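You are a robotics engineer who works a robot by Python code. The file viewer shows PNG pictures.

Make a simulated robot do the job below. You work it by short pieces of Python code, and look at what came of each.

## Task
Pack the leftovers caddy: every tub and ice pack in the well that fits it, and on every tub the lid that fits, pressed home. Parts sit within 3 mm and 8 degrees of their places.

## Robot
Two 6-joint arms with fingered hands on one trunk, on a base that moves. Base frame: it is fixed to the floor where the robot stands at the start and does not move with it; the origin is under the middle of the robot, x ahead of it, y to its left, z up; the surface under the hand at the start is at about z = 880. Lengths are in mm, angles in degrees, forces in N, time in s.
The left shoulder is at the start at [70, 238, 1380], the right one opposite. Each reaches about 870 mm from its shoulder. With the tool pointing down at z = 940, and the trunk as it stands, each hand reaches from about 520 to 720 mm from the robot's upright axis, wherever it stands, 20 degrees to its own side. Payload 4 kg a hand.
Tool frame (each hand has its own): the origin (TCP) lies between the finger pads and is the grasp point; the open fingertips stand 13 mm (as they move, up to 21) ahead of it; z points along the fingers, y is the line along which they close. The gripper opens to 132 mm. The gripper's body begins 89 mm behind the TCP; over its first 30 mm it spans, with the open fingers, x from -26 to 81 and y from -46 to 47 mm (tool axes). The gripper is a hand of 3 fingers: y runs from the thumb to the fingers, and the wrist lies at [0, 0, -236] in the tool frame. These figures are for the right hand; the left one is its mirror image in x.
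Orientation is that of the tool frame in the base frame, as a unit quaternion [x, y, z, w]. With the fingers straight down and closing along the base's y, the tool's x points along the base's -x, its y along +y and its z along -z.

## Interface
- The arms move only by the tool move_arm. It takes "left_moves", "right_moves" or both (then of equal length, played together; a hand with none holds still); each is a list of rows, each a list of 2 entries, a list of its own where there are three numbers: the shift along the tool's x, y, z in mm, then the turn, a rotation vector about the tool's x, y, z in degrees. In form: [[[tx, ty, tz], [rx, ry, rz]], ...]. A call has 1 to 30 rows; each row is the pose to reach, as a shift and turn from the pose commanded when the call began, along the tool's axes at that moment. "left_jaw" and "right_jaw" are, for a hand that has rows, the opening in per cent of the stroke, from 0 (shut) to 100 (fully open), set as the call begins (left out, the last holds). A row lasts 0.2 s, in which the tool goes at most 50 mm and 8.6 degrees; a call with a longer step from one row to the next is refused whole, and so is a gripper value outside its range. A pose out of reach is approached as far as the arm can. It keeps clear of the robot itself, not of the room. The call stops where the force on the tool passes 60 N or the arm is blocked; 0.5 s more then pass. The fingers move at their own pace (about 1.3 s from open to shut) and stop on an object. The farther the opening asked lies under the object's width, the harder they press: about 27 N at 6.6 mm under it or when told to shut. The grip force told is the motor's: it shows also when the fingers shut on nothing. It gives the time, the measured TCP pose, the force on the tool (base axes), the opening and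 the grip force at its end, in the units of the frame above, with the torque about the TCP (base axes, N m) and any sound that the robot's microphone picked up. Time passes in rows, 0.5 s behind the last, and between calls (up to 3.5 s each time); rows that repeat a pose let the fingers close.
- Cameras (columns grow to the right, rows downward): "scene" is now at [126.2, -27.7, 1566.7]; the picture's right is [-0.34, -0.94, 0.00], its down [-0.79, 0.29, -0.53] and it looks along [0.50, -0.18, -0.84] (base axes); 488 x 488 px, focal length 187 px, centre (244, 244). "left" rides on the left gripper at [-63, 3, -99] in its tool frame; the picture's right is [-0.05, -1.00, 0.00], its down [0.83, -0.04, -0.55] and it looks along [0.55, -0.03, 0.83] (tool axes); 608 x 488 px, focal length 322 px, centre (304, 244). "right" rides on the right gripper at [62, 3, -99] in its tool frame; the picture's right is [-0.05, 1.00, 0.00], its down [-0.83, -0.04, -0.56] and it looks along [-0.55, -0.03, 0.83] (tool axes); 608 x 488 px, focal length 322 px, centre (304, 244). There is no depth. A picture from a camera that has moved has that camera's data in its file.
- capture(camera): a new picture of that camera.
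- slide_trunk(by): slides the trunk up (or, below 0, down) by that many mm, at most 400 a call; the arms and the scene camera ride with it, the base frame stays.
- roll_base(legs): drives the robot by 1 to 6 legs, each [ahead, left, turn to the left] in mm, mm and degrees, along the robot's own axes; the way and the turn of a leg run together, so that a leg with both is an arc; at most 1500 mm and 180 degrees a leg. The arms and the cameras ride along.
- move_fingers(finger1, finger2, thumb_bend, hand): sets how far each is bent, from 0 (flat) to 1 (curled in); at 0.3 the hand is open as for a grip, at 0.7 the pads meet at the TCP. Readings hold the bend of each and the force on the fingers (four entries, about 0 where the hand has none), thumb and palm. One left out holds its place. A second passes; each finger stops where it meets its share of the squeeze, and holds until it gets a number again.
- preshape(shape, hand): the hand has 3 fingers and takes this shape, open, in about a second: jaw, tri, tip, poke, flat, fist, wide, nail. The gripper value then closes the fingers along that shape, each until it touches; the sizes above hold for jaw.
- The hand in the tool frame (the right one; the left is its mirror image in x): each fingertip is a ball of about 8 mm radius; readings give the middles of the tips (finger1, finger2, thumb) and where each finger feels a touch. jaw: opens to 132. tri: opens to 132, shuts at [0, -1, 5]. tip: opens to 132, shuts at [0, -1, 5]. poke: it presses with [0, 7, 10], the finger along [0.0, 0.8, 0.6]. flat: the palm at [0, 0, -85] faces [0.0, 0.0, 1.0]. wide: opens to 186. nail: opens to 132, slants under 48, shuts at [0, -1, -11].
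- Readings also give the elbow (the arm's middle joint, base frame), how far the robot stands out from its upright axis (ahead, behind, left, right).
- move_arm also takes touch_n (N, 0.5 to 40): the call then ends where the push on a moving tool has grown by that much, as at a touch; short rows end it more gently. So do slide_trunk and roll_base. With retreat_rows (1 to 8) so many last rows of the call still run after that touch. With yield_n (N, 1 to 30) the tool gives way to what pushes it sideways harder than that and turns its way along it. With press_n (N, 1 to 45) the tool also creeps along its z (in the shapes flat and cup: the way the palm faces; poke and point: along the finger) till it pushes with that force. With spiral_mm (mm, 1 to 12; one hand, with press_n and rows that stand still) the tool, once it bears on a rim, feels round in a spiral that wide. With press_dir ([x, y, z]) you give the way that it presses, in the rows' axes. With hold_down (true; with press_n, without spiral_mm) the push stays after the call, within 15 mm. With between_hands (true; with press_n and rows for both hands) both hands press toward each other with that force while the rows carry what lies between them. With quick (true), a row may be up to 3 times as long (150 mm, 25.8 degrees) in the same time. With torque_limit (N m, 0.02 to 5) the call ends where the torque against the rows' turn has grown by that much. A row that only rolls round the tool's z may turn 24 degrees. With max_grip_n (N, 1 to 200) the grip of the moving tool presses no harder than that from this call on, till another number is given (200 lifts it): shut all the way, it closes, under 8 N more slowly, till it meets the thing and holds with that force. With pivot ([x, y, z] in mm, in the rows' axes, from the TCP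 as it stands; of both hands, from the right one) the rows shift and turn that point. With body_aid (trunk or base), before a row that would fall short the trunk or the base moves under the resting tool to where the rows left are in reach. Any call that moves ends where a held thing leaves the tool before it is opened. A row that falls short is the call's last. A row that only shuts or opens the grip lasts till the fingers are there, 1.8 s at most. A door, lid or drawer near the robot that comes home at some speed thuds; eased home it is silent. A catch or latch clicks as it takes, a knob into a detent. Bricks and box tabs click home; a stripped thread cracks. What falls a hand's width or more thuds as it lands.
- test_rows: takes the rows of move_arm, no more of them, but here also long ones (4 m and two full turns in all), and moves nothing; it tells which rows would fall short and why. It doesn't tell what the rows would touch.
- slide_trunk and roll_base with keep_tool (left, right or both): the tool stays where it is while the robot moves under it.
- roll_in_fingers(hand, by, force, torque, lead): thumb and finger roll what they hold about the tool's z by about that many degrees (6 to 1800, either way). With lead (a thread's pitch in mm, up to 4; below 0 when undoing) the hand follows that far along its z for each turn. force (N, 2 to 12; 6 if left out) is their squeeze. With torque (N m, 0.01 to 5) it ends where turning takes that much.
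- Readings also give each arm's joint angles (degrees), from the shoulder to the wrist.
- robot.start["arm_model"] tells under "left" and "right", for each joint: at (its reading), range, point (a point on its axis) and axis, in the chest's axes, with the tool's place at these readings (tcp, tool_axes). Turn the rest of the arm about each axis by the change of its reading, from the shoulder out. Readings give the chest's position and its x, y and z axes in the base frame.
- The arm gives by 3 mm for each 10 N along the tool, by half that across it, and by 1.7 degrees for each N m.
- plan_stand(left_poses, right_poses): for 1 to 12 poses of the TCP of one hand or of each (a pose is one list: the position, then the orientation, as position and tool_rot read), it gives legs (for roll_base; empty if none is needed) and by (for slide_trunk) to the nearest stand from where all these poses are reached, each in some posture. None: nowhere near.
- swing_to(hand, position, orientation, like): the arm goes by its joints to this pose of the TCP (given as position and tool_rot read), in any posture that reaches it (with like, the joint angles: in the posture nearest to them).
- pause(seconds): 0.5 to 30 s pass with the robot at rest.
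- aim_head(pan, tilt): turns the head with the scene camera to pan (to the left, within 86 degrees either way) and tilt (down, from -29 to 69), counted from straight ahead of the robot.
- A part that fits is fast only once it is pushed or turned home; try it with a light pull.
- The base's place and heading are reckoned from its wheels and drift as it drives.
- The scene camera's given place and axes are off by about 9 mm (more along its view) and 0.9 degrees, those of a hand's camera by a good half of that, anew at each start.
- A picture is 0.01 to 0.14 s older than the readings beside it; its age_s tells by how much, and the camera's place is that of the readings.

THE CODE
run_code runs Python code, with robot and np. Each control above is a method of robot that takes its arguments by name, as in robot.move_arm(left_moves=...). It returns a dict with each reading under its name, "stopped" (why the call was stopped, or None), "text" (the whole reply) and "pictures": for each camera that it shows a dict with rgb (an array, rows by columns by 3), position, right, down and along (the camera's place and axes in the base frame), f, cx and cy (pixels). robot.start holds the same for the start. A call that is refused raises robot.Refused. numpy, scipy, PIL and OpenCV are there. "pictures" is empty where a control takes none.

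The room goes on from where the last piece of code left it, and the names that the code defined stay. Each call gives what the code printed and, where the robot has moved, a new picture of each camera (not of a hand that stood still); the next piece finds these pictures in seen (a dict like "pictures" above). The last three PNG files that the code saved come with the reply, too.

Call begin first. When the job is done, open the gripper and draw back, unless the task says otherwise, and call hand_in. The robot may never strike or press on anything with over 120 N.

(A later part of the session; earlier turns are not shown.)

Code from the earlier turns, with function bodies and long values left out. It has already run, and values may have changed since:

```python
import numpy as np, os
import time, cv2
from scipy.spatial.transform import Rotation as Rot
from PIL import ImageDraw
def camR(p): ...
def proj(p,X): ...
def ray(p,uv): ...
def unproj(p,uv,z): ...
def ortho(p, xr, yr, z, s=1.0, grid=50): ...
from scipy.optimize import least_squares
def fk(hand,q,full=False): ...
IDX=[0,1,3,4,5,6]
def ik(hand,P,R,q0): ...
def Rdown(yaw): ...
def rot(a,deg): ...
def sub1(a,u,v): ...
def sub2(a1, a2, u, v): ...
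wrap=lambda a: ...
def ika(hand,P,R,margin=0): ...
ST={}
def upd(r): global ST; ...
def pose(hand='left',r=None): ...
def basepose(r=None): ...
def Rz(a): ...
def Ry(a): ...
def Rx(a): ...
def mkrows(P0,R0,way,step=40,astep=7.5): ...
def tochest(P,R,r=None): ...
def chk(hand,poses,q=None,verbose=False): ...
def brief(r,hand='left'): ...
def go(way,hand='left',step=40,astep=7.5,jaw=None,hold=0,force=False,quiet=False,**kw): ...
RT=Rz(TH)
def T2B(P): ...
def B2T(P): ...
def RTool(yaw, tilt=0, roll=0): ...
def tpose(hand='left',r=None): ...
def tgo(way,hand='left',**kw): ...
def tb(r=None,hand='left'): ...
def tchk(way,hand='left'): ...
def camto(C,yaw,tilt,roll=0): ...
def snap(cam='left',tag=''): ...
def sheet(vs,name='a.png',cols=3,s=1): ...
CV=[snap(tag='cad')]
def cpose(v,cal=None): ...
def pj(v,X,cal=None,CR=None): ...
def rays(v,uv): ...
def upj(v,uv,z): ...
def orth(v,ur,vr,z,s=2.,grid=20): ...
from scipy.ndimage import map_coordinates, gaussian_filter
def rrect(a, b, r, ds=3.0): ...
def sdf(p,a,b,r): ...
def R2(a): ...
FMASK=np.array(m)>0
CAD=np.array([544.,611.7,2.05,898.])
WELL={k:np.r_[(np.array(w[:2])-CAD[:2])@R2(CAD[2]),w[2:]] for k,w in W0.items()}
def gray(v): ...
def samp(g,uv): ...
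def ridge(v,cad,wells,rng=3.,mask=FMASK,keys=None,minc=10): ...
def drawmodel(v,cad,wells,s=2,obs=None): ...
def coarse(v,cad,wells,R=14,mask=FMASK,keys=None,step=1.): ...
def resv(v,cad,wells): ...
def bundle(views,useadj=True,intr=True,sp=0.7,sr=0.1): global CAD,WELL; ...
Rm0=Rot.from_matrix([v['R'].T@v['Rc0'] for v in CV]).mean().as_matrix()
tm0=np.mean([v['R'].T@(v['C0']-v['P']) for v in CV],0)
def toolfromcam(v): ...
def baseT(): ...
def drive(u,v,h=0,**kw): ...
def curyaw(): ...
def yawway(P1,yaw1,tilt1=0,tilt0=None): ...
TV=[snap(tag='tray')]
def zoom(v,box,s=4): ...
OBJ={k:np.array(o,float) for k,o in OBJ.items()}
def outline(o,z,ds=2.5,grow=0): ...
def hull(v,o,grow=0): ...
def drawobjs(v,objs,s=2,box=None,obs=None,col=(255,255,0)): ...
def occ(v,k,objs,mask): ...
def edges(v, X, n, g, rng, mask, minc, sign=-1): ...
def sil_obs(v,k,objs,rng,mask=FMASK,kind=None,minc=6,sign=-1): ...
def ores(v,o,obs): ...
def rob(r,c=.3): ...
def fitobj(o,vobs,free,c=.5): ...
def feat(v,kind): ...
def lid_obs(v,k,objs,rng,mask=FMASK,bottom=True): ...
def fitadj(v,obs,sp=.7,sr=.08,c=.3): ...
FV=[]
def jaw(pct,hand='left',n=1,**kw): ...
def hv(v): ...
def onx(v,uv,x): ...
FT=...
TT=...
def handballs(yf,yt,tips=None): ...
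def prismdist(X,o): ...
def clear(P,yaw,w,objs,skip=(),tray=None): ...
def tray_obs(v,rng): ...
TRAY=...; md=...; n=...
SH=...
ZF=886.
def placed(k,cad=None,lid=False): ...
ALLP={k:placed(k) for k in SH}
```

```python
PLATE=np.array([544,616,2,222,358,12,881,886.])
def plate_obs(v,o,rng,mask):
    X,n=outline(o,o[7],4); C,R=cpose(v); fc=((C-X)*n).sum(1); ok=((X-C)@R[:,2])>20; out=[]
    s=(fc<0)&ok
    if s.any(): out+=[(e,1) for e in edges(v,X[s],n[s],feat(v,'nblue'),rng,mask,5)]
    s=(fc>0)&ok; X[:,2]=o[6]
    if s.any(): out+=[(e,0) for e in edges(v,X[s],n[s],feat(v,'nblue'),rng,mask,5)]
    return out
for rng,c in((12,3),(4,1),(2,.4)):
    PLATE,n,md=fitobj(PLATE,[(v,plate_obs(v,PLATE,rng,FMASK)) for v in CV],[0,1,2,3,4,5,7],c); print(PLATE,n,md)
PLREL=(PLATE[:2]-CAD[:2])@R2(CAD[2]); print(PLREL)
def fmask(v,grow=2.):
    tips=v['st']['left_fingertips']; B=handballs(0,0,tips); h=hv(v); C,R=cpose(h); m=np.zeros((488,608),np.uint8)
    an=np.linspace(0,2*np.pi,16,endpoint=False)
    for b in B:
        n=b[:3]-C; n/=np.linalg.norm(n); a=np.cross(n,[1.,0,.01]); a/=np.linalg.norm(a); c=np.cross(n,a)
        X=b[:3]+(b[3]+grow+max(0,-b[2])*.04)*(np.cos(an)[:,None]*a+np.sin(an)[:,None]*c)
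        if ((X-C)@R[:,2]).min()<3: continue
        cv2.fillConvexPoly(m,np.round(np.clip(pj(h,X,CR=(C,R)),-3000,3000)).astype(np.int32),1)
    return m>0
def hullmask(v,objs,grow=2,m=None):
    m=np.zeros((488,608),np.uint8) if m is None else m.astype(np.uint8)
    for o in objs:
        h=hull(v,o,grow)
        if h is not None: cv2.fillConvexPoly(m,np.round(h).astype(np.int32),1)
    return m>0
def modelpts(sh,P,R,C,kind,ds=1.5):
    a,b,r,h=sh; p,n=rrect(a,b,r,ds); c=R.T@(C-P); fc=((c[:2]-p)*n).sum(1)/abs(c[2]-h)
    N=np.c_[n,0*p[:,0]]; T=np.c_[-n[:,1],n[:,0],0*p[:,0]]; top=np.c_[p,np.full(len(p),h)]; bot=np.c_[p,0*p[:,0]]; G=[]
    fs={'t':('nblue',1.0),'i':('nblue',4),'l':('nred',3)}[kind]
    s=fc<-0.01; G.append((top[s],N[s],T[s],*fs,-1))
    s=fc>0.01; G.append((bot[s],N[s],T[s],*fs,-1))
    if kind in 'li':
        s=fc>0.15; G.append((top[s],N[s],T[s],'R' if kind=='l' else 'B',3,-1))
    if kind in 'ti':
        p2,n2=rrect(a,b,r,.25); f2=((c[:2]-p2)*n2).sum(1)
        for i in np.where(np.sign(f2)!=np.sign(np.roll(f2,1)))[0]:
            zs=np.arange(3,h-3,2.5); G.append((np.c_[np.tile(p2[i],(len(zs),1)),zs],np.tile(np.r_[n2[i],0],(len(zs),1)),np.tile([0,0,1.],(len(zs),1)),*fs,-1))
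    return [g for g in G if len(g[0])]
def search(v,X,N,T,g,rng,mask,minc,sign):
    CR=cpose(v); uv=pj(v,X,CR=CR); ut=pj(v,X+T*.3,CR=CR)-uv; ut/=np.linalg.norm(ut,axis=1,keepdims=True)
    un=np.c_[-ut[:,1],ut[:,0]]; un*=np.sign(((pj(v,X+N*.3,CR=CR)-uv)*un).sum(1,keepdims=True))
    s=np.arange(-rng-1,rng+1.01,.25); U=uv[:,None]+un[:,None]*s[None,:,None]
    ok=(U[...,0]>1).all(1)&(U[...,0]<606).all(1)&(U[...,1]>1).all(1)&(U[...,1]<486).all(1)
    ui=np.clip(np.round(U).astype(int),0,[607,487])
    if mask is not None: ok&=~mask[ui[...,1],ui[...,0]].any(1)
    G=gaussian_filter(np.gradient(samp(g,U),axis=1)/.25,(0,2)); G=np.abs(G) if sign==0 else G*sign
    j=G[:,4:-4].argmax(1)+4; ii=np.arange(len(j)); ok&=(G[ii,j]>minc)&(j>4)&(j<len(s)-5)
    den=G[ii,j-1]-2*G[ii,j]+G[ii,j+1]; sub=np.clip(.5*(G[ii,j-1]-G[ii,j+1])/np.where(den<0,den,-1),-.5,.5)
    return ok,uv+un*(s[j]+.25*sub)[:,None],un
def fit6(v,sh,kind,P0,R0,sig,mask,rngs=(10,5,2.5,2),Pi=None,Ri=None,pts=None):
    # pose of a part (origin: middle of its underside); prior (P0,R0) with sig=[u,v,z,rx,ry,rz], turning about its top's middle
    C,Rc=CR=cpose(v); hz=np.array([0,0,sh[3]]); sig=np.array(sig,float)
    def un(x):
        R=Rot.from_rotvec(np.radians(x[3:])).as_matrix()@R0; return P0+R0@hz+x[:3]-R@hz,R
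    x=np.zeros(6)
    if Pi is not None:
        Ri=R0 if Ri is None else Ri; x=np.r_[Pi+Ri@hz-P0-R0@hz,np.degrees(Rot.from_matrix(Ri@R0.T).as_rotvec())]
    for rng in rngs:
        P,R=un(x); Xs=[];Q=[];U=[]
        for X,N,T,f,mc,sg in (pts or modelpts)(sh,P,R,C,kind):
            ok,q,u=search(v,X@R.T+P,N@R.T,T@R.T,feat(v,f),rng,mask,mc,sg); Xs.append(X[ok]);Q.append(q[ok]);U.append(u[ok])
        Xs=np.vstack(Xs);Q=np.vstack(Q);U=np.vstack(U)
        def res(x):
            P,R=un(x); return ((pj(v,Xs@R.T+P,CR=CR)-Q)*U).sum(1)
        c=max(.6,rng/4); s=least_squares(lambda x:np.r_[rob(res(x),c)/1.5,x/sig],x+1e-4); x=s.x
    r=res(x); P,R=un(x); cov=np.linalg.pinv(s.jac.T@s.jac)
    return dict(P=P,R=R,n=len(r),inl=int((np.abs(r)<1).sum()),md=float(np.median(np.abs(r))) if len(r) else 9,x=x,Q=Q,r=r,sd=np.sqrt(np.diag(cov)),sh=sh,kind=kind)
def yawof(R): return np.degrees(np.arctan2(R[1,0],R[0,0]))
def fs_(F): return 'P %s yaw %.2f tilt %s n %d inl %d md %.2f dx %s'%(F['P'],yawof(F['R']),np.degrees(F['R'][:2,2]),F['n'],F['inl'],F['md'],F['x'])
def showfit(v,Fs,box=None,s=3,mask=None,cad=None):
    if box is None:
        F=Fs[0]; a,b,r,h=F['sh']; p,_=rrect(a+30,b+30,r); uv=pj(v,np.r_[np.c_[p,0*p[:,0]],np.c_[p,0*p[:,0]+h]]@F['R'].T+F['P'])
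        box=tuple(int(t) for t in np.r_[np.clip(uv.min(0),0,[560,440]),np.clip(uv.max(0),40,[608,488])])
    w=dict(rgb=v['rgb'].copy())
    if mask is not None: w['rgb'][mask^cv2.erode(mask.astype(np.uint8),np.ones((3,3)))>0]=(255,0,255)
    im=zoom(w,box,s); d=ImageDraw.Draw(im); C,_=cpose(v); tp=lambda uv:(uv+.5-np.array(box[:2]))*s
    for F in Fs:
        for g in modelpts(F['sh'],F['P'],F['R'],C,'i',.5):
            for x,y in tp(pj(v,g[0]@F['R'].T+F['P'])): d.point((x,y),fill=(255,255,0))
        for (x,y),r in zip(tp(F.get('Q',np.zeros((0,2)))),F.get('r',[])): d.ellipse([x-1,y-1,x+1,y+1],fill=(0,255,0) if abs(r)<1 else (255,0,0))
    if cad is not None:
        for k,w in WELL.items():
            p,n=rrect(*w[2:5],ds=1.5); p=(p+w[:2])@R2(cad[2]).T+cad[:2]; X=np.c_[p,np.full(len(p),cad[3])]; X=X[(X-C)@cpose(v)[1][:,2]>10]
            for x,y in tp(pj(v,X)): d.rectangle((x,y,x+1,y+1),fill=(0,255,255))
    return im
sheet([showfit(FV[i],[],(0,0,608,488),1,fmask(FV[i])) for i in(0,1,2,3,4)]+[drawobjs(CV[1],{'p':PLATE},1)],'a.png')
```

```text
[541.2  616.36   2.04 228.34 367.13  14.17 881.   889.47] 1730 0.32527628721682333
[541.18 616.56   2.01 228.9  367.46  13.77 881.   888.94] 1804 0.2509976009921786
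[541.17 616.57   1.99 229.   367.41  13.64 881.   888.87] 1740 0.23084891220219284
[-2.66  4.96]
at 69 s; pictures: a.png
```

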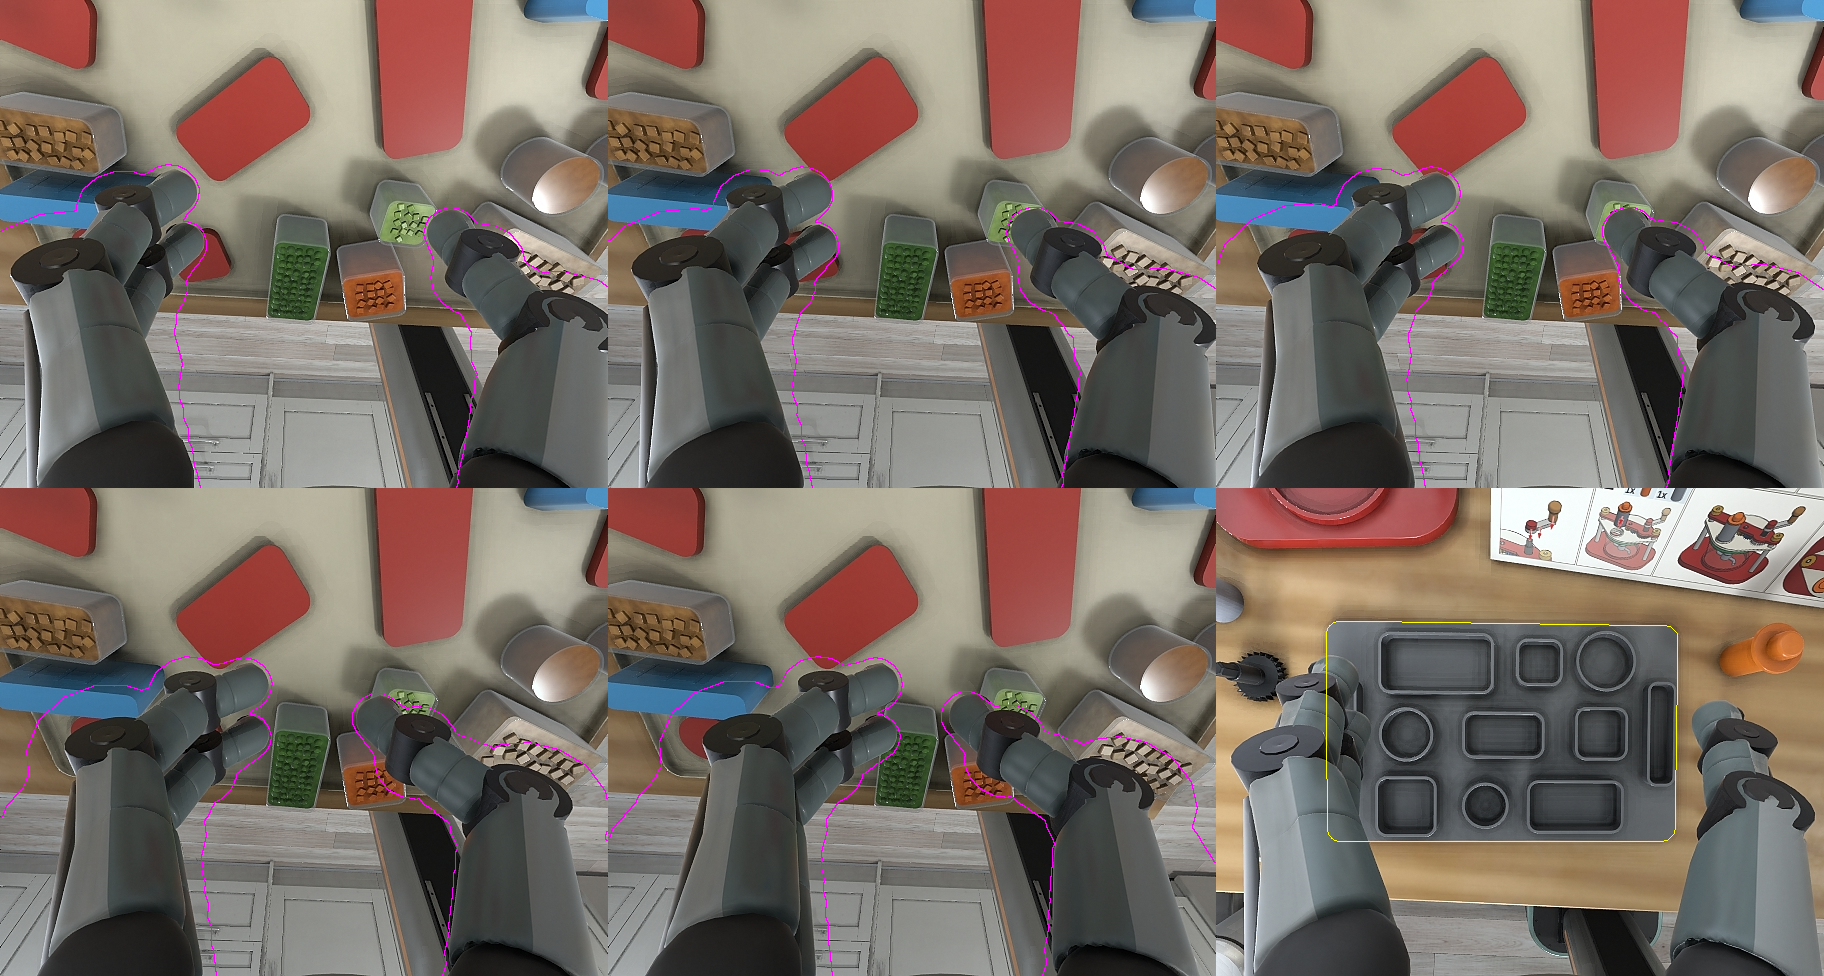

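```python
ZF=889.
_fm=fmask
fmask=lambda v,grow=3.:_fm(v,grow)
EST=None
def look(tag=''):
    global EST
    v=snap(tag=tag); EST=toolfromcam(v); return v
def sounds(r):
    return [l for l in r['text'].split('\n') if any(w in l.lower() for w in ('sound','heard','click','thud','short','touch','spiral','press','left the'))]
def mv(way,step=35,astep=7.5,jaw=None,hold=0,show=True,**kw):
    global EST
    P0,R0=EST; rows,poses=mkrows(P0,R0,way,step,astep)
    ok,info=chk('left',[(RT@P,RT@R) for P,R in poses])
    if not ok: raise RuntimeError('unreachable %s'%(info,))
    if len(rows)+hold>30:
        r=mv(poses[:24],step+1,astep+.5,jaw,0,False,**kw)
        if r['stopped']: return r
        return mv(poses[24:],step+1,astep+.5,None,hold,show,**kw)
    a={'left_moves':rows+[rows[-1]]*hold}
    if jaw is not None: a['left_jaw']=float(np.clip(jaw,0,100))
    r=upd(robot.move_arm(**a,**kw))
    EST=(np.array(poses[-1][0]),poses[-1][1])
    if r['stopped'] or 'short' in r['text'] or 'press_n' in kw or 'yield_n' in kw: EST=toolfromcam(snap())
    if show or r['stopped']: rep(r)
    if 'out of reach' in r['text']: raise RuntimeError('fell short')
    return r
def rep(r=None):
    r=r or ST; P,R=tpose('left',r)
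    print('t',r['time_s'],'Pt',P,'yaw %.1f'%curyaw(),'F',(RT.T@np.array(r['left_wrist_force'])).round(1),'T',(RT.T@np.array(r['left_ft_torque'])).round(2),'grip',r['left_grip_width'],r['left_finger_force'],r['left_finger forces'][:5],'q',np.array(r['left_joint angles'])[IDX].round(0),('STOP: '+str(r['stopped'])) if r['stopped'] else '')
    for l in sounds(r): print('  >>',l[:300])
def yway(P1,yaw1,tilt1=0):
    P0,R0=EST; y0=curyaw(); t0=np.degrees(np.arcsin(np.clip(-R0[2,0],-1,1))); n=max(1,int(np.ceil(abs(yaw1-y0)/60)))
    return [(P0+(np.asarray(P1,float)-P0)*i/n,RTool(y0+(yaw1-y0)*i/n,t0+(tilt1-t0)*i/n)) for i in range(1,n+1)]
def rel(d,**kw): return mv([(EST[0]+np.asarray(d,float),EST[1])],**kw)
pct=lambda w:w/132*100
def shapeof(k):
    if k[0]=='t': return SH[k[1:]]
    if k[0]=='i': return SH['IL']
    a,b,r,h=SH[k[1:]]; return (a+5.3,b+5.5 if r<50 else a+5.3,11 if r<50 else 99,9.)
def seeobj(v,k,sig=(5,5,.5,.05,.05,3),rngs=(10,5,2.5,2),store=True):
    o=OBJ[k]; C,_=cpose(v)
    m=hullmask(v,[b for j,b in OBJ.items() if j!=k and (j[0]!='l' or k[0]=='l') and (k[0]=='l' or np.linalg.norm(b[:2]-C[:2])<np.linalg.norm(o[:2]-C[:2]))],2,fmask(v))
    sig=list(sig)
    if o[5]>50: sig[5]=.01
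    F=fit6(v,shapeof(k),k[0],np.r_[o[:2],884.],Rz(o[2]),sig,m,rngs); F['mask']=m
    if store: o[:2]=F['P'][:2]; o[2]=o[2]+wrap(yawof(F['R'])-o[2])
    print(k,fs_(F)); return F
look()
k='tSS'; o=OBJ[k]
mv(yway(np.r_[o[:2],o[7]+40],o[2]),jaw=pct(54),hold=3)
v=look(); F=seeobj(v,k); print(EST[0])
showfit(v,[F],s=5,mask=F['mask']).save('a.png')
```

```text
t 70.9 Pt [ 500.96 -278.65  966.5 ] yaw -5.0 F [ 0.3 -0.3  0.3] T [0.02 0.01 0.  ] grip 49.7 0.0 [0.1, 0.0, 0.1, 0.0, 0.1] q [   2.    3.   99.    2. -102.   86.] 
tSS P [ 502.41 -282.74  884.75] yaw -5.43 tilt [-0.  0.] n 121 inl 121 md 0.26 dx [ 0.27 -1.48  0.75 -0.   -0.   -0.04]
[ 501.02 -279.45  965.71]
at 71 s; pictures: scene, left, a.png
```

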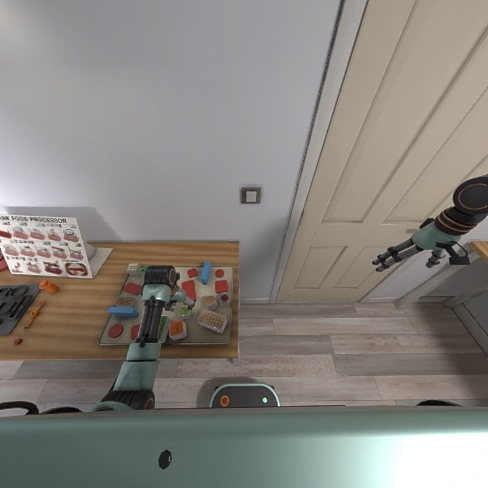

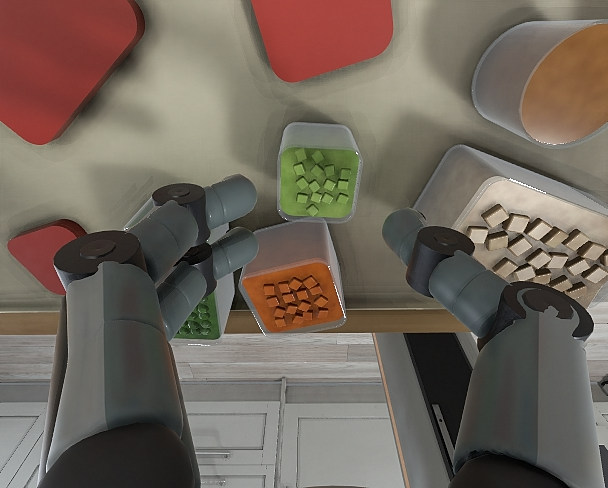

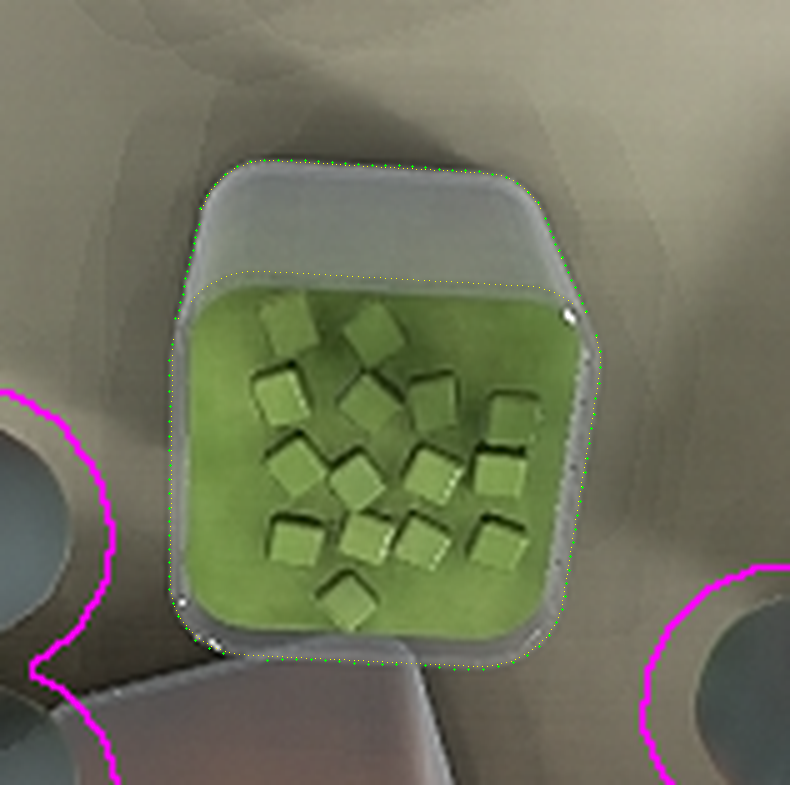

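```python
o=OBJ[k]; Rg=RTool(o[2])
mv([(np.r_[o[:2],EST[0][2]-5],Rg),(np.r_[o[:2],o[7]-5],Rg)],touch_n=4,hold=1)
v=look(); F=seeobj(v,k); print(EST[0])
r=jaw(0,n=2,max_grip_n=14); rep(); print(r['left_fingertips'])
v2=look(); F2=seeobj(v2,k,sig=(3,3,.7,.5,.5,3),store=False); print(EST[0])
sheet([showfit(v,[F],(190,130,450,330),3,F['mask']),showfit(v2,[F2],(190,130,450,330),3,F2['mask'])],'a.png',2)
print(r['text'])
```

```text
t 73.2 Pt [ 502.67 -282.15  918.7 ] yaw -5.6 F [-0.9 -0.1  0.2] T [0.   0.   0.01] grip 54.0 0.1 [0.0, 0.1, 0.0, 0.1, 0.0] q [  2.   2.  91.   2. -93.  85.] 
tSS P [ 503.33 -282.48  884.77] yaw -5.36 tilt [-0.  0.] n 122 inl 122 md 0.19 dx [ 0.92  0.26  0.77 -0.   -0.    0.07]
[ 503.21 -282.57  918.51]
t 74.7 Pt [ 502.58 -282.19  918.7 ] yaw -5.6 F [-0.6  0.4  0. ] T [ 0.01  0.02 -0.02] grip 36.3 13.7 [6.2, 6.2, 0.0, 0.0, 12.4] q [  2.   2.  91.   2. -93.  85.] 
  >> left_touch: [[-11.6, 20.4, 4.8], [11.4, 19.9, 5.0], [0.4, -19.8, 3.7]]
[[-11.8, 25.9, 4.5], [11.3, 26.0, 4.9], [-0.1, -25.4, 4.2]]
tSS P [ 503.23 -283.51  885.03] yaw -5.52 tilt [-0.33  0.14] n 78 inl 78 md 0.24 dx [-0.34 -0.93  1.02 -0.14 -0.33 -0.16]
[ 503.15 -282.62  918.59]
time_s: 74.7
left_position: [340.3, -465.2, 918.7]
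left_tool_rot: [0.26, 0.966, 0.0, -0.001]
left_wrist_force: [-0.4, 0.6, 0.0]
left_mean force: [-0.04, -0.05, -0.04]
left_ft_torque: [0.02, 0.01, -0.02]
left_grip_width: 36.3
left_finger_force: 13.7
left_shape: jaw
left_bend: [0.59, 0.59, 0.59]
left_finger forces: [6.2, 6.2, 0.0, 0.0, 12.4, 0.0]
left_fingertips: [[-11.8, 25.9, 4.5], [11.3, 26.0, 4.9], [-0.1, -25.4, 4.2]]
left_touch: [[-11.6, 20.4, 4.8], [11.4, 19.9, 5.0], [0.4, -19.8, 3.7]]
left_joint angles: [2.2, 2.1, 0.0, 91.0, 2.2, -93.3, 85.3]
left_elbow: [52.5, -331.1, 1167.3]
right_position: [38.7, -1096.9, 1255.2]
right_tool_rot: [0.219, 0.976, 0.0, -0.001]
right_wrist_force: [0.0, -0.3, 0.4]
right_mean force: [0.06, -0.1, -0.19]
right_ft_torque: [-0.01, -0.01, -0.01]
right_grip_width: 132.1
right_finger_force: 0.0
right_shape: jaw
right_bend: [0.3, 0.3, 0.3]
right_finger forces: [0.1, 0.0, 0.0, 0.0, 0.0, 0.1]
right_fingertips: [[12.9, 73.1, 4.7], [-11.6, 74.6, 4.2], [-0.2, -74.5, 4.2]]
right_joint angles: [-17.5, 117.6, 0.0, 109.9, 110.3, -64.3, -70.5]
right_elbow: [-248.4, -1037.7, 1619.8]
left joints allow a turn about the tool's z of: [250.0, -80.0]
trunk travel left (down, up): [-933.0, 7.0]
robot x, y, heading: [-154.7, -502.1, -25.0]
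stands out: [519.0, 269.0, 313.0, 598.0]
chest position: [-152.9, -506.7, 1486.1]
chest axes: [[0.9041, -0.4274, -0.002], [0.4274, 0.9041, 0.0009], [0.0014, -0.0017, 1.0]]
head pan, tilt: [-0.1, 50.0]
at 75 s; pictures: scene, left, a.png
```

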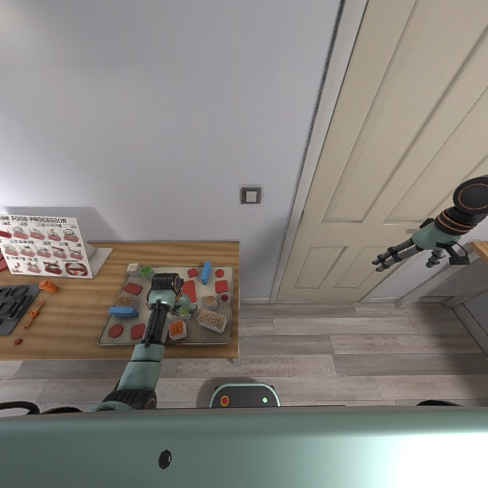

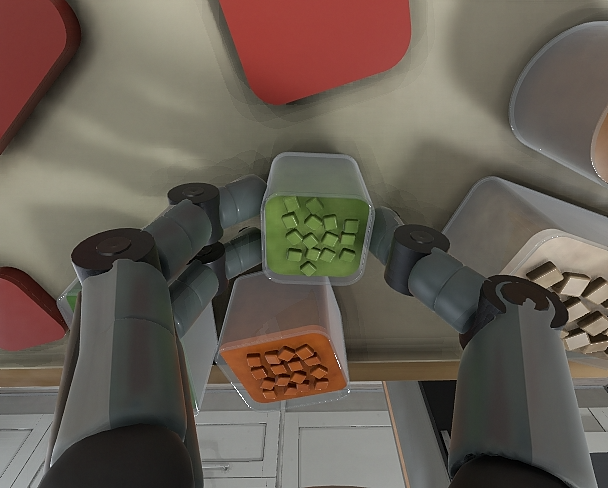

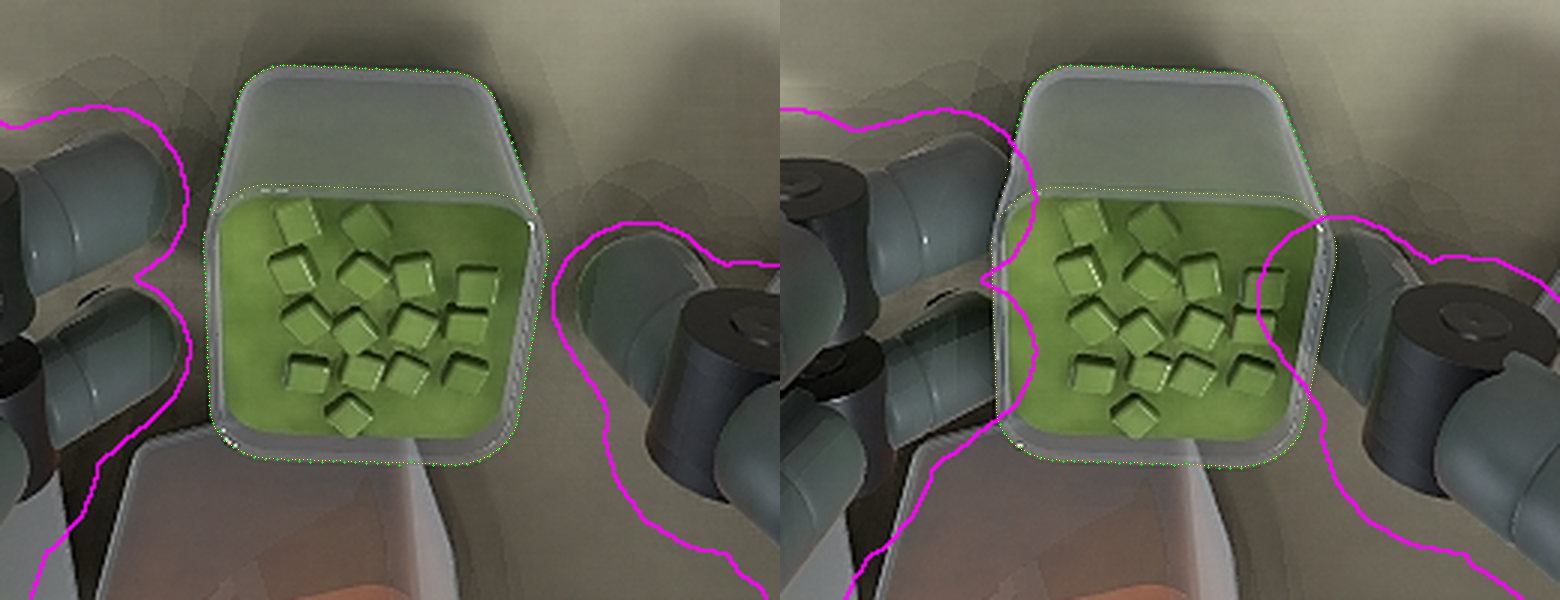

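```python
def sounds(r):
    return [l for l in r['text'].split('\n') if any(w in l.lower() for w in ('sound','heard','click','thud','short','spiral','press','left the','felt','microphone')) or ('touch' in l and not l.startswith('left_touch'))]
HELD=None
def setheld(v,F,k):
    global HELD
    P,R=toolfromcam(v); HELD=dict(k=k,p=R.T@(F['P']-P),r=R.T@F['R'],sh=F['sh'],kind=F['kind'])
    print('  held: p',HELD['p'],'tilt',np.degrees(HELD['r'][:2,2]),'yaw %.2f'%yawof(np.diag([-1,1,-1])@HELD['r']))
def heldpose(PR=None):
    P,R=PR or EST; return P+R@HELD['p'],R@HELD['r']
def seeheld(v,sig=(1,1,.7,1.5,1.5,1.5),rngs=(6,3,2),store=True):
    P,R=heldpose(toolfromcam(v)); m=fmask(v); sig=list(sig)
    if HELD['sh'][2]>50: sig[5]=.01
    F=fit6(v,HELD['sh'],HELD['kind'],P,R,sig,m,rngs); F['mask']=m; print('in hand',fs_(F),'sd',F['sd'])
    if store: setheld(v,F,HELD['k'])
    return F
setheld(v2,F2,k)
rel([0,0,10],step=5,show=False); rel([0,0,90],hold=3); print(ST.get('left_mean force'))
v3=look(); F3=seeheld(v3)
sheet([showfit(v2,[F2],(220,130,420,330),4,F2['mask']),showfit(v3,[F3],(220,130,420,330),4,F3['mask'])],'a.png',2)
```

```text
held: p [-0.2  -0.75 33.57] tilt [ 0.42 -0.1 ] yaw 0.04
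t 76.7 Pt [ 502.28 -281.56 1020.1 ] yaw -5.6 F [-0.2 -0.4 -0.4] T [ 0.02  0.03 -0.02] grip 36.3 13.4 [6.2, 6.3, 0.0, 0.0, 12.6] q [   4.    3.  107.    3. -111.   86.] 
[0.43, 0.28, -0.05]
in hand P [ 504.12 -283.35  986.15] yaw -5.59 tilt [-0.57  0.41] n 78 inl 76 md 0.12 dx [-0.14  0.08  0.19 -0.26 -0.26  0.01] sd [0.56 0.28 0.4  0.6  0.83 0.73]
  held: p [-0.26 -0.85 33.37] tilt [0.7  0.13] yaw 0.05
at 77 s; pictures: scene, left, a.png
```

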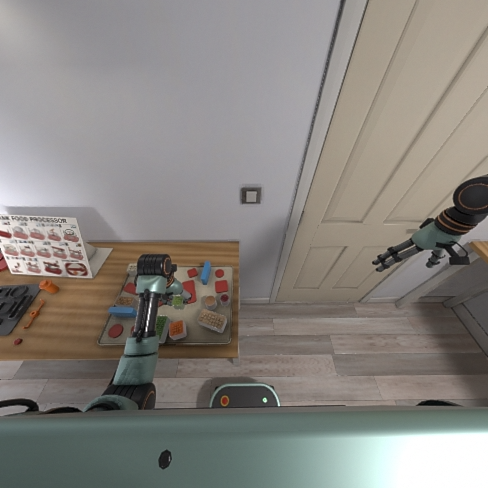

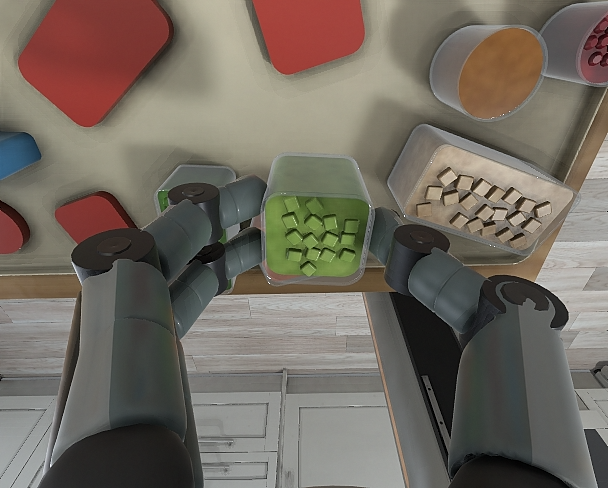

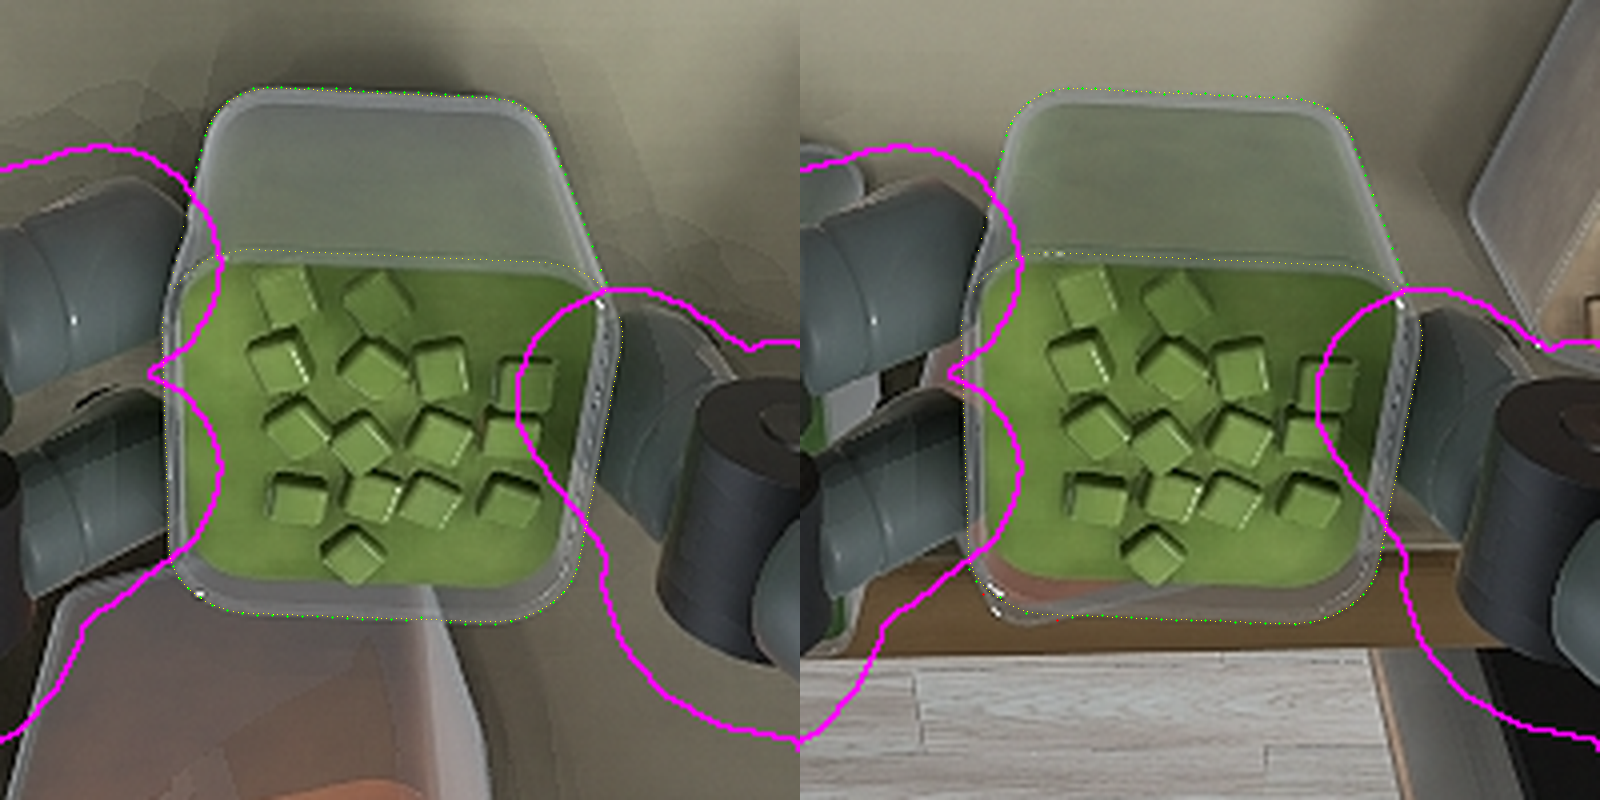

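```python
F2=seeobj(v2,k,sig=(3,3,.7,.1,.1,3),store=False); setheld(v2,F2,k)
DONE={}   # well -> 'tub' or 'lid'
def heldmask(v,m,grow=2):
    if HELD is None: return m
    P,R=heldpose(toolfromcam(v)); a,b,r,h=HELD['sh']; p,_=rrect(a+2*grow,b+2*grow,r+grow)
    X=np.r_[np.c_[p,0*p[:,0]],np.c_[p,0*p[:,0]+h+grow]]@R.T+P; m=m.astype(np.uint8)
    cv2.fillConvexPoly(m,np.round(cv2.convexHull(pj(v,X).astype(np.float32))[:,0]).astype(np.int32),1); return m>0
def plateobj(cad):
    o=PLATE.copy(); o[:2]=cad[:2]+R2(cad[2])@PLREL; o[2]=cad[2]; return o
def inwells(cad):
    out=[]
    for w,s in DONE.items():
        o=placed(w,cad); o[6]=cad[3]; out.append(o)
        if s=='lid': out.append(placed(w,cad,True))
    return out
def seecad(v,wide=0,focus=None):
    global CAD,EST
    m0=heldmask(v,fmask(v),1); empty=[w for w in WELL if w not in DONE]; cad=CAD.copy()
    if wide:
        b=coarse(v,cad,WELL,wide,m0,None,1.5); cad[:2]+=b[1:]; print('coarse',np.round(b,1))
    for rng in (3.5,2,1.5):
        m=hullmask(v,inwells(cad),1,m0)
        v['obs']=ridge(v,cad,WELL,rng,m,empty,minc=6) if empty else []
        mp=hullmask(v,[np.r_[cad[:2]+R2(cad[2])@w[:2],cad[2],w[2]+3,w[3]+3,w[4]+1.5,889,903.3] for w in WELL.values()],.5,m)
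        po=plate_obs(v,plateobj(cad),rng*2,mp)
        wt=np.array([1. if focus is None or o[0]==focus else .5 for o in v['obs']])
        def f(x):
            v['adj']=x[3:]; c=np.r_[x[:3],cad[3]]
            return np.r_[rob(resv(v,c,WELL),.3)*wt/.4 if v['obs'] else [],rob(ores(v,plateobj(c),po),.5)/1.2,x[3:]/np.array([.01,.01,.7,.06,.06,.001]),(x[:3]-cad[:3])*.05]
        s=least_squares(f,np.r_[cad[:3],v.get('adj',np.zeros(6))+1e-5]); f(s.x); cad[:3]=s.x[:3]
    r=resv(v,cad,WELL) if v['obs'] else np.zeros(1); rp=ores(v,plateobj(cad),po)
    print('caddy',cad[:3],'moved',cad[:3]-CAD[:3],'n',len(r),'md %.2f'%np.median(np.abs(r)),'plate n',len(rp),'md %.2f'%(np.median(np.abs(rp)) if len(rp) else 9),'dz %.2f'%v['adj'][2],'focus n',sum(o[0]==focus for o in v['obs']))
    CAD=cad; EST=toolfromcam(v); v['cmask']=m
def toolfor(P,R):
    Rt=R@HELD['r'].T; return np.asarray(P)-Rt@HELD['p'],Rt
def goalR(w,toolyaw):
    # orientation of the held part in well w, such that the tool's yaw is near toolyaw
    cur=yawof(RTool(toolyaw)@HELD['r']); a,b,r,h=HELD['sh']; y=placed(w)[2]
    if r>50: return Rz(cur)
    per=90 if abs(a-b)<3 else 180
    return Rz(y+per*round((cur-y)/per))
del OBJ['tSS']
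w='SS'; p=placed(w); drive(p[0]-500,p[1]-320); look()
mv(yway(np.r_[p[:2],1010],-88),hold=2)
v=look(); seecad(v,18)
showfit(v,[],(0,0,608,488),2,v['cmask'],CAD).save('a.png')
```

```text
tSS P [ 503.2  -283.46  885.1 ] yaw -5.61 tilt [-0.02  0.01] n 78 inl 78 md 0.30 dx [-0.14 -0.97  1.1  -0.01 -0.02 -0.25]
  held: p [-0.17 -0.71 33.49] tilt [ 0.09 -0.2 ] yaw -0.05
base [118.56 268.43  -1.1 ] 
t 84.7 Pt [ 613.76  585.98 1010.7 ] yaw -87.9 F [ 0.2  0.1 -0.7] T [0.02 0.03 0.  ] grip 36.3 13.7 [6.4, 6.4, 0.0, 0.1, 12.6] q [  13.   16.   92.   16. -105.    4.] 
coarse [4439.4   12.   -13.5]
caddy [556.6  598.01   1.13] moved [ 12.6  -13.69  -0.85] n 335 md 0.09 plate n 80 md 0.24 dz 0.48 focus n 0
at 85 s; pictures: scene, right, left, a.png
```

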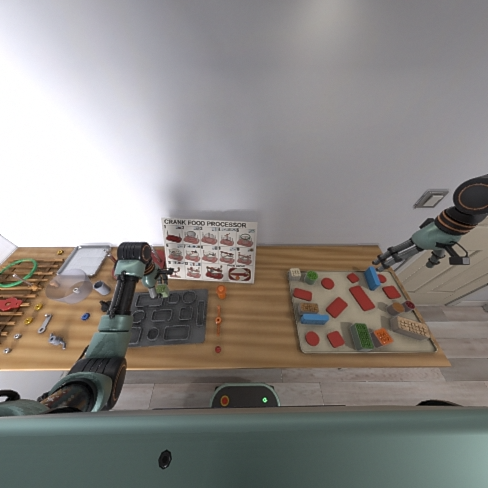

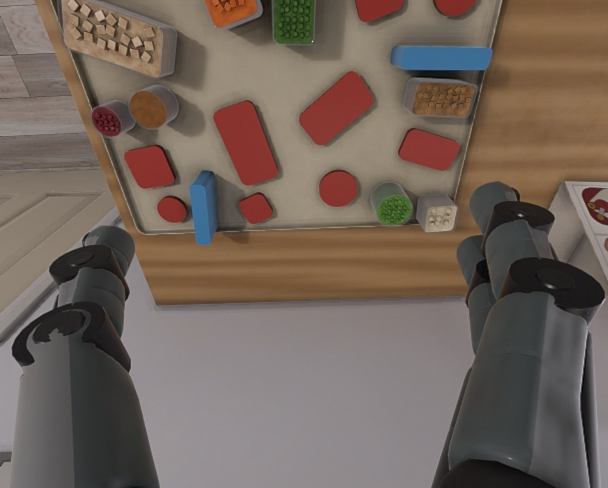

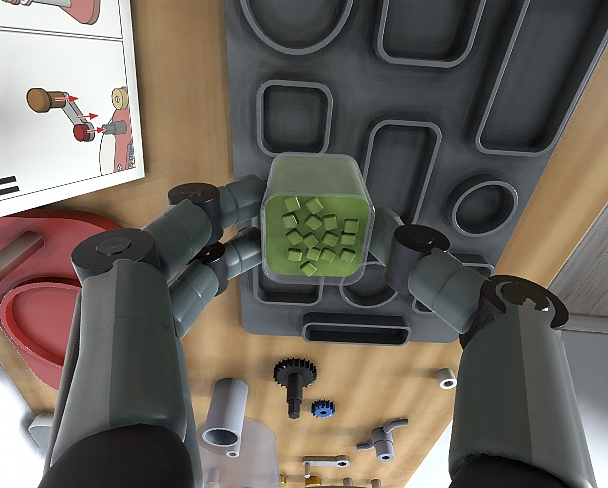

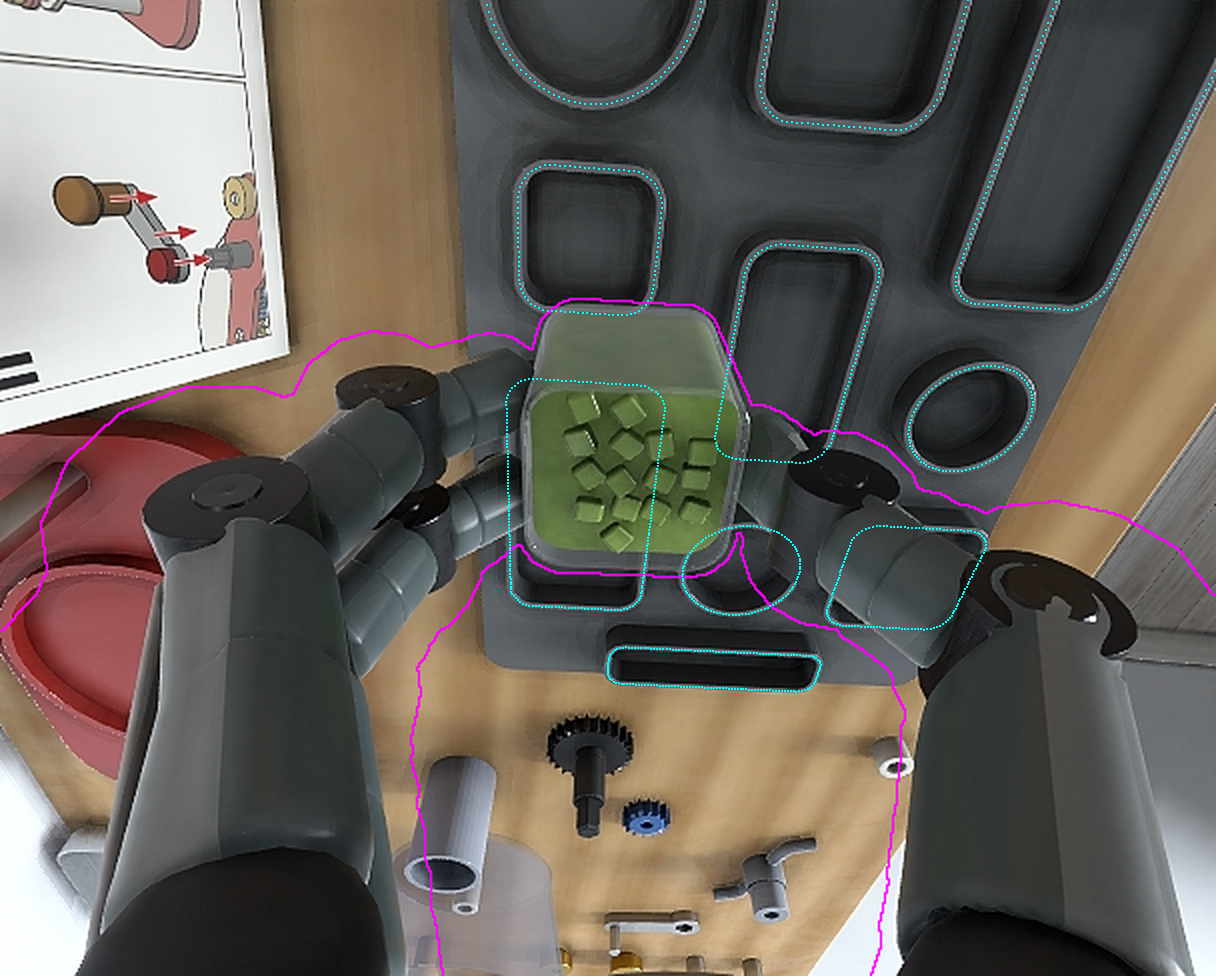

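```python
def shiftall(c0,c1,cad=True,tray=True):
    # rigid change that takes planar pose c0 to c1
    global CAD,TRAY
    da=c1[2]-c0[2]; f=lambda o:np.r_[R2(da)@(o[:2]-c0[:2])+c1[:2],o[2]+da,o[3:]]
    if cad: CAD=f(CAD)
    if tray:
        TRAY=f(TRAY)
        for k in OBJ: OBJ[k]=f(OBJ[k])
shiftall(np.array([544,611.7,1.98]),CAD[:3],cad=False)
def offs(w):
    P,R=heldpose(); p=placed(w); Rg=goalR(w,curyaw()); e=np.degrees(Rot.from_matrix(R@Rg.T).as_rotvec())
    print('offset of part from well',P[:2]-p[:2],'z over rim %.2f'%(P[2]-CAD[3]),'rot',e); return P[:2]-p[:2],e
def over(w,dz,**kw):
    return mv([toolfor(np.r_[placed(w)[:2],CAD[3]+dz],goalR(w,curyaw()))],**kw)
over(w,20,show=False); over(w,4,hold=2,step=8)
v=look(); seecad(v,focus=w); offs(w); F=seeheld(v,store=False)
showfit(v,[F],(200,100,440,330),4,None,CAD).save('a.png')
```

```text
t 86.4 Pt [624.82 571.35 941.6 ] yaw -88.9 F [-0.8 -0.1  0.4] T [-0.   -0.01  0.02] grip 36.3 14.0 [6.3, 6.3, 0.0, 0.0, 12.5] q [ 15.  11.  78.  10. -93.   0.] 
caddy [557.18 599.8    0.99] moved [ 0.58  1.79 -0.14] n 297 md 0.10 plate n 64 md 0.13 dz 0.14 focus n 0
offset of part from well [-1.01  0.17] z over rim 3.94 rot [-0.17  0.13  0.02]
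in hand P [625.43 569.92 907.34] yaw -88.79 tilt [0.41 0.81] n 60 inl 60 md 0.20 dx [ 0.12  0.09  0.06 -0.64  0.28  0.2 ] sd [0.33 0.58 0.44 0.89 0.66 0.79]
at 86 s; pictures: scene, left, a.png
```

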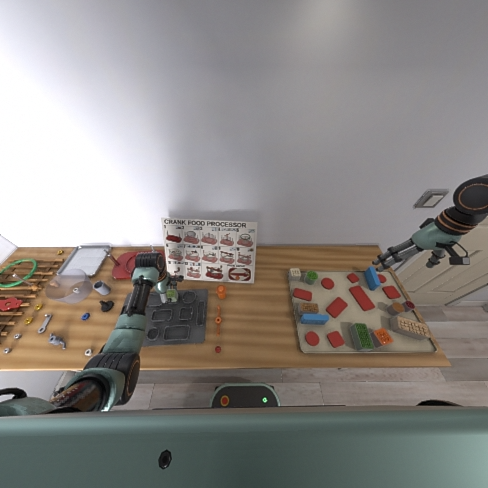

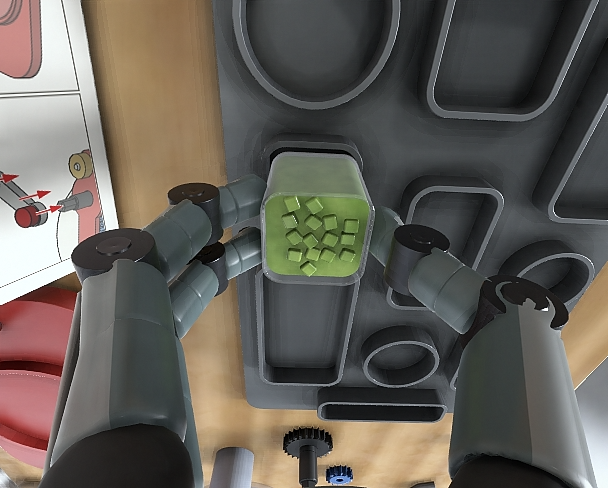

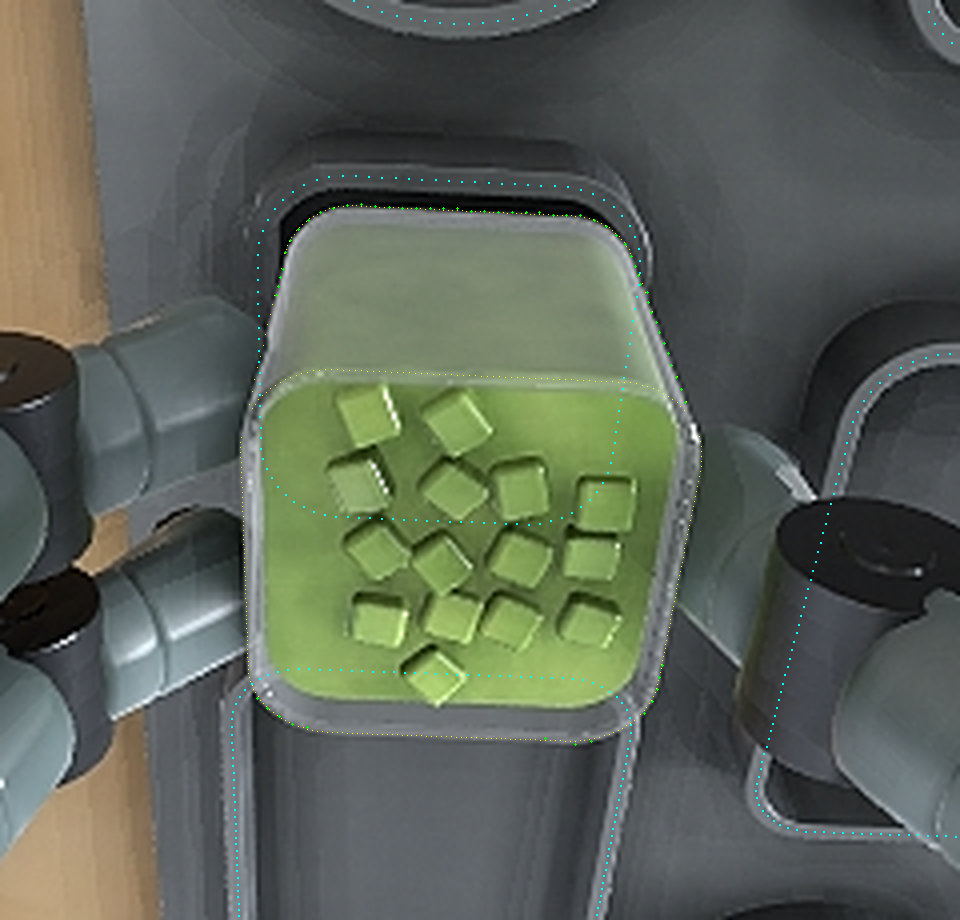

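```python
def align(w,dz=2.5,tol=.3,n=4):
    for i in range(n):
        over(w,dz,hold=2,show=False); v=look(); seecad(v,focus=w); d,e=offs(w)
        if np.abs(d).max()<tol and abs(e[2])<.35: break
    return v
v=align(w)
def lower(w,touch=5):
    d=heldpose()[0][2]-(CAD[3]-14.3)
    r=rel([0,0,-d-2],step=2,touch_n=touch); v=look(); seecad(v,focus=w); offs(w); return v
v=lower(w); F=seeheld(v,store=False)
showfit(v,[F],(200,100,440,330),4,None,CAD).save('a.png')
```

```text
caddy [557.69 598.36   1.08] moved [ 0.52 -1.44  0.09] n 293 md 0.10 plate n 65 md 0.12 dz -0.38 focus n 0
offset of part from well [ 0.09 -0.38] z over rim 3.18 rot [-0.11  0.05  0.01]
caddy [558.12 596.33   1.03] moved [ 0.42 -2.02 -0.05] n 293 md 0.09 plate n 63 md 0.10 dz 0.81 focus n 0
offset of part from well [0.06 0.42] z over rim 2.33 rot [0.39 0.1  0.03]
caddy [557.09 597.76   1.04] moved [-1.02  1.43  0.01] n 290 md 0.09 plate n 64 md 0.12 dz 0.69 focus n 0
offset of part from well [ 0.44 -0.22] z over rim 2.38 rot [-0.05 -0.4   0.01]
caddy [557.41 598.68   1.12] moved [0.32 0.91 0.08] n 292 md 0.10 plate n 63 md 0.18 dz 1.64 focus n 0
offset of part from well [ 0.22 -0.02] z over rim 2.22 rot [ 0.08  0.27 -0.01]
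t 91.6 Pt [625.21 570.98 921.5 ] yaw -88.9 F [-0.7  0.4  3. ] T [ 0.01 -0.06  0.  ] grip 36.5 13.9 [6.6, 6.6, 0.1, 0.0, 13.6] q [ 15.  10.  74.  10. -90.  -0.] 
caddy [557.72 597.96   1.2 ] moved [ 0.31 -0.71  0.08] n 268 md 0.10 plate n 64 md 0.14 dz 1.15 focus n 0
offset of part from well [-0.54 -0.05] z over rim -14.12 rot [0.04 0.08 0.02]
in hand P [626.54 569.63 889.33] yaw -88.79 tilt [-0.12 -1.42] n 72 inl 70 md 0.21 dx [-0.23  0.16  0.09  1.38 -0.21 -0.01] sd [0.32 0.53 0.4  0.78 0.77 0.8 ]
at 92 s; pictures: scene, left, a.png
```

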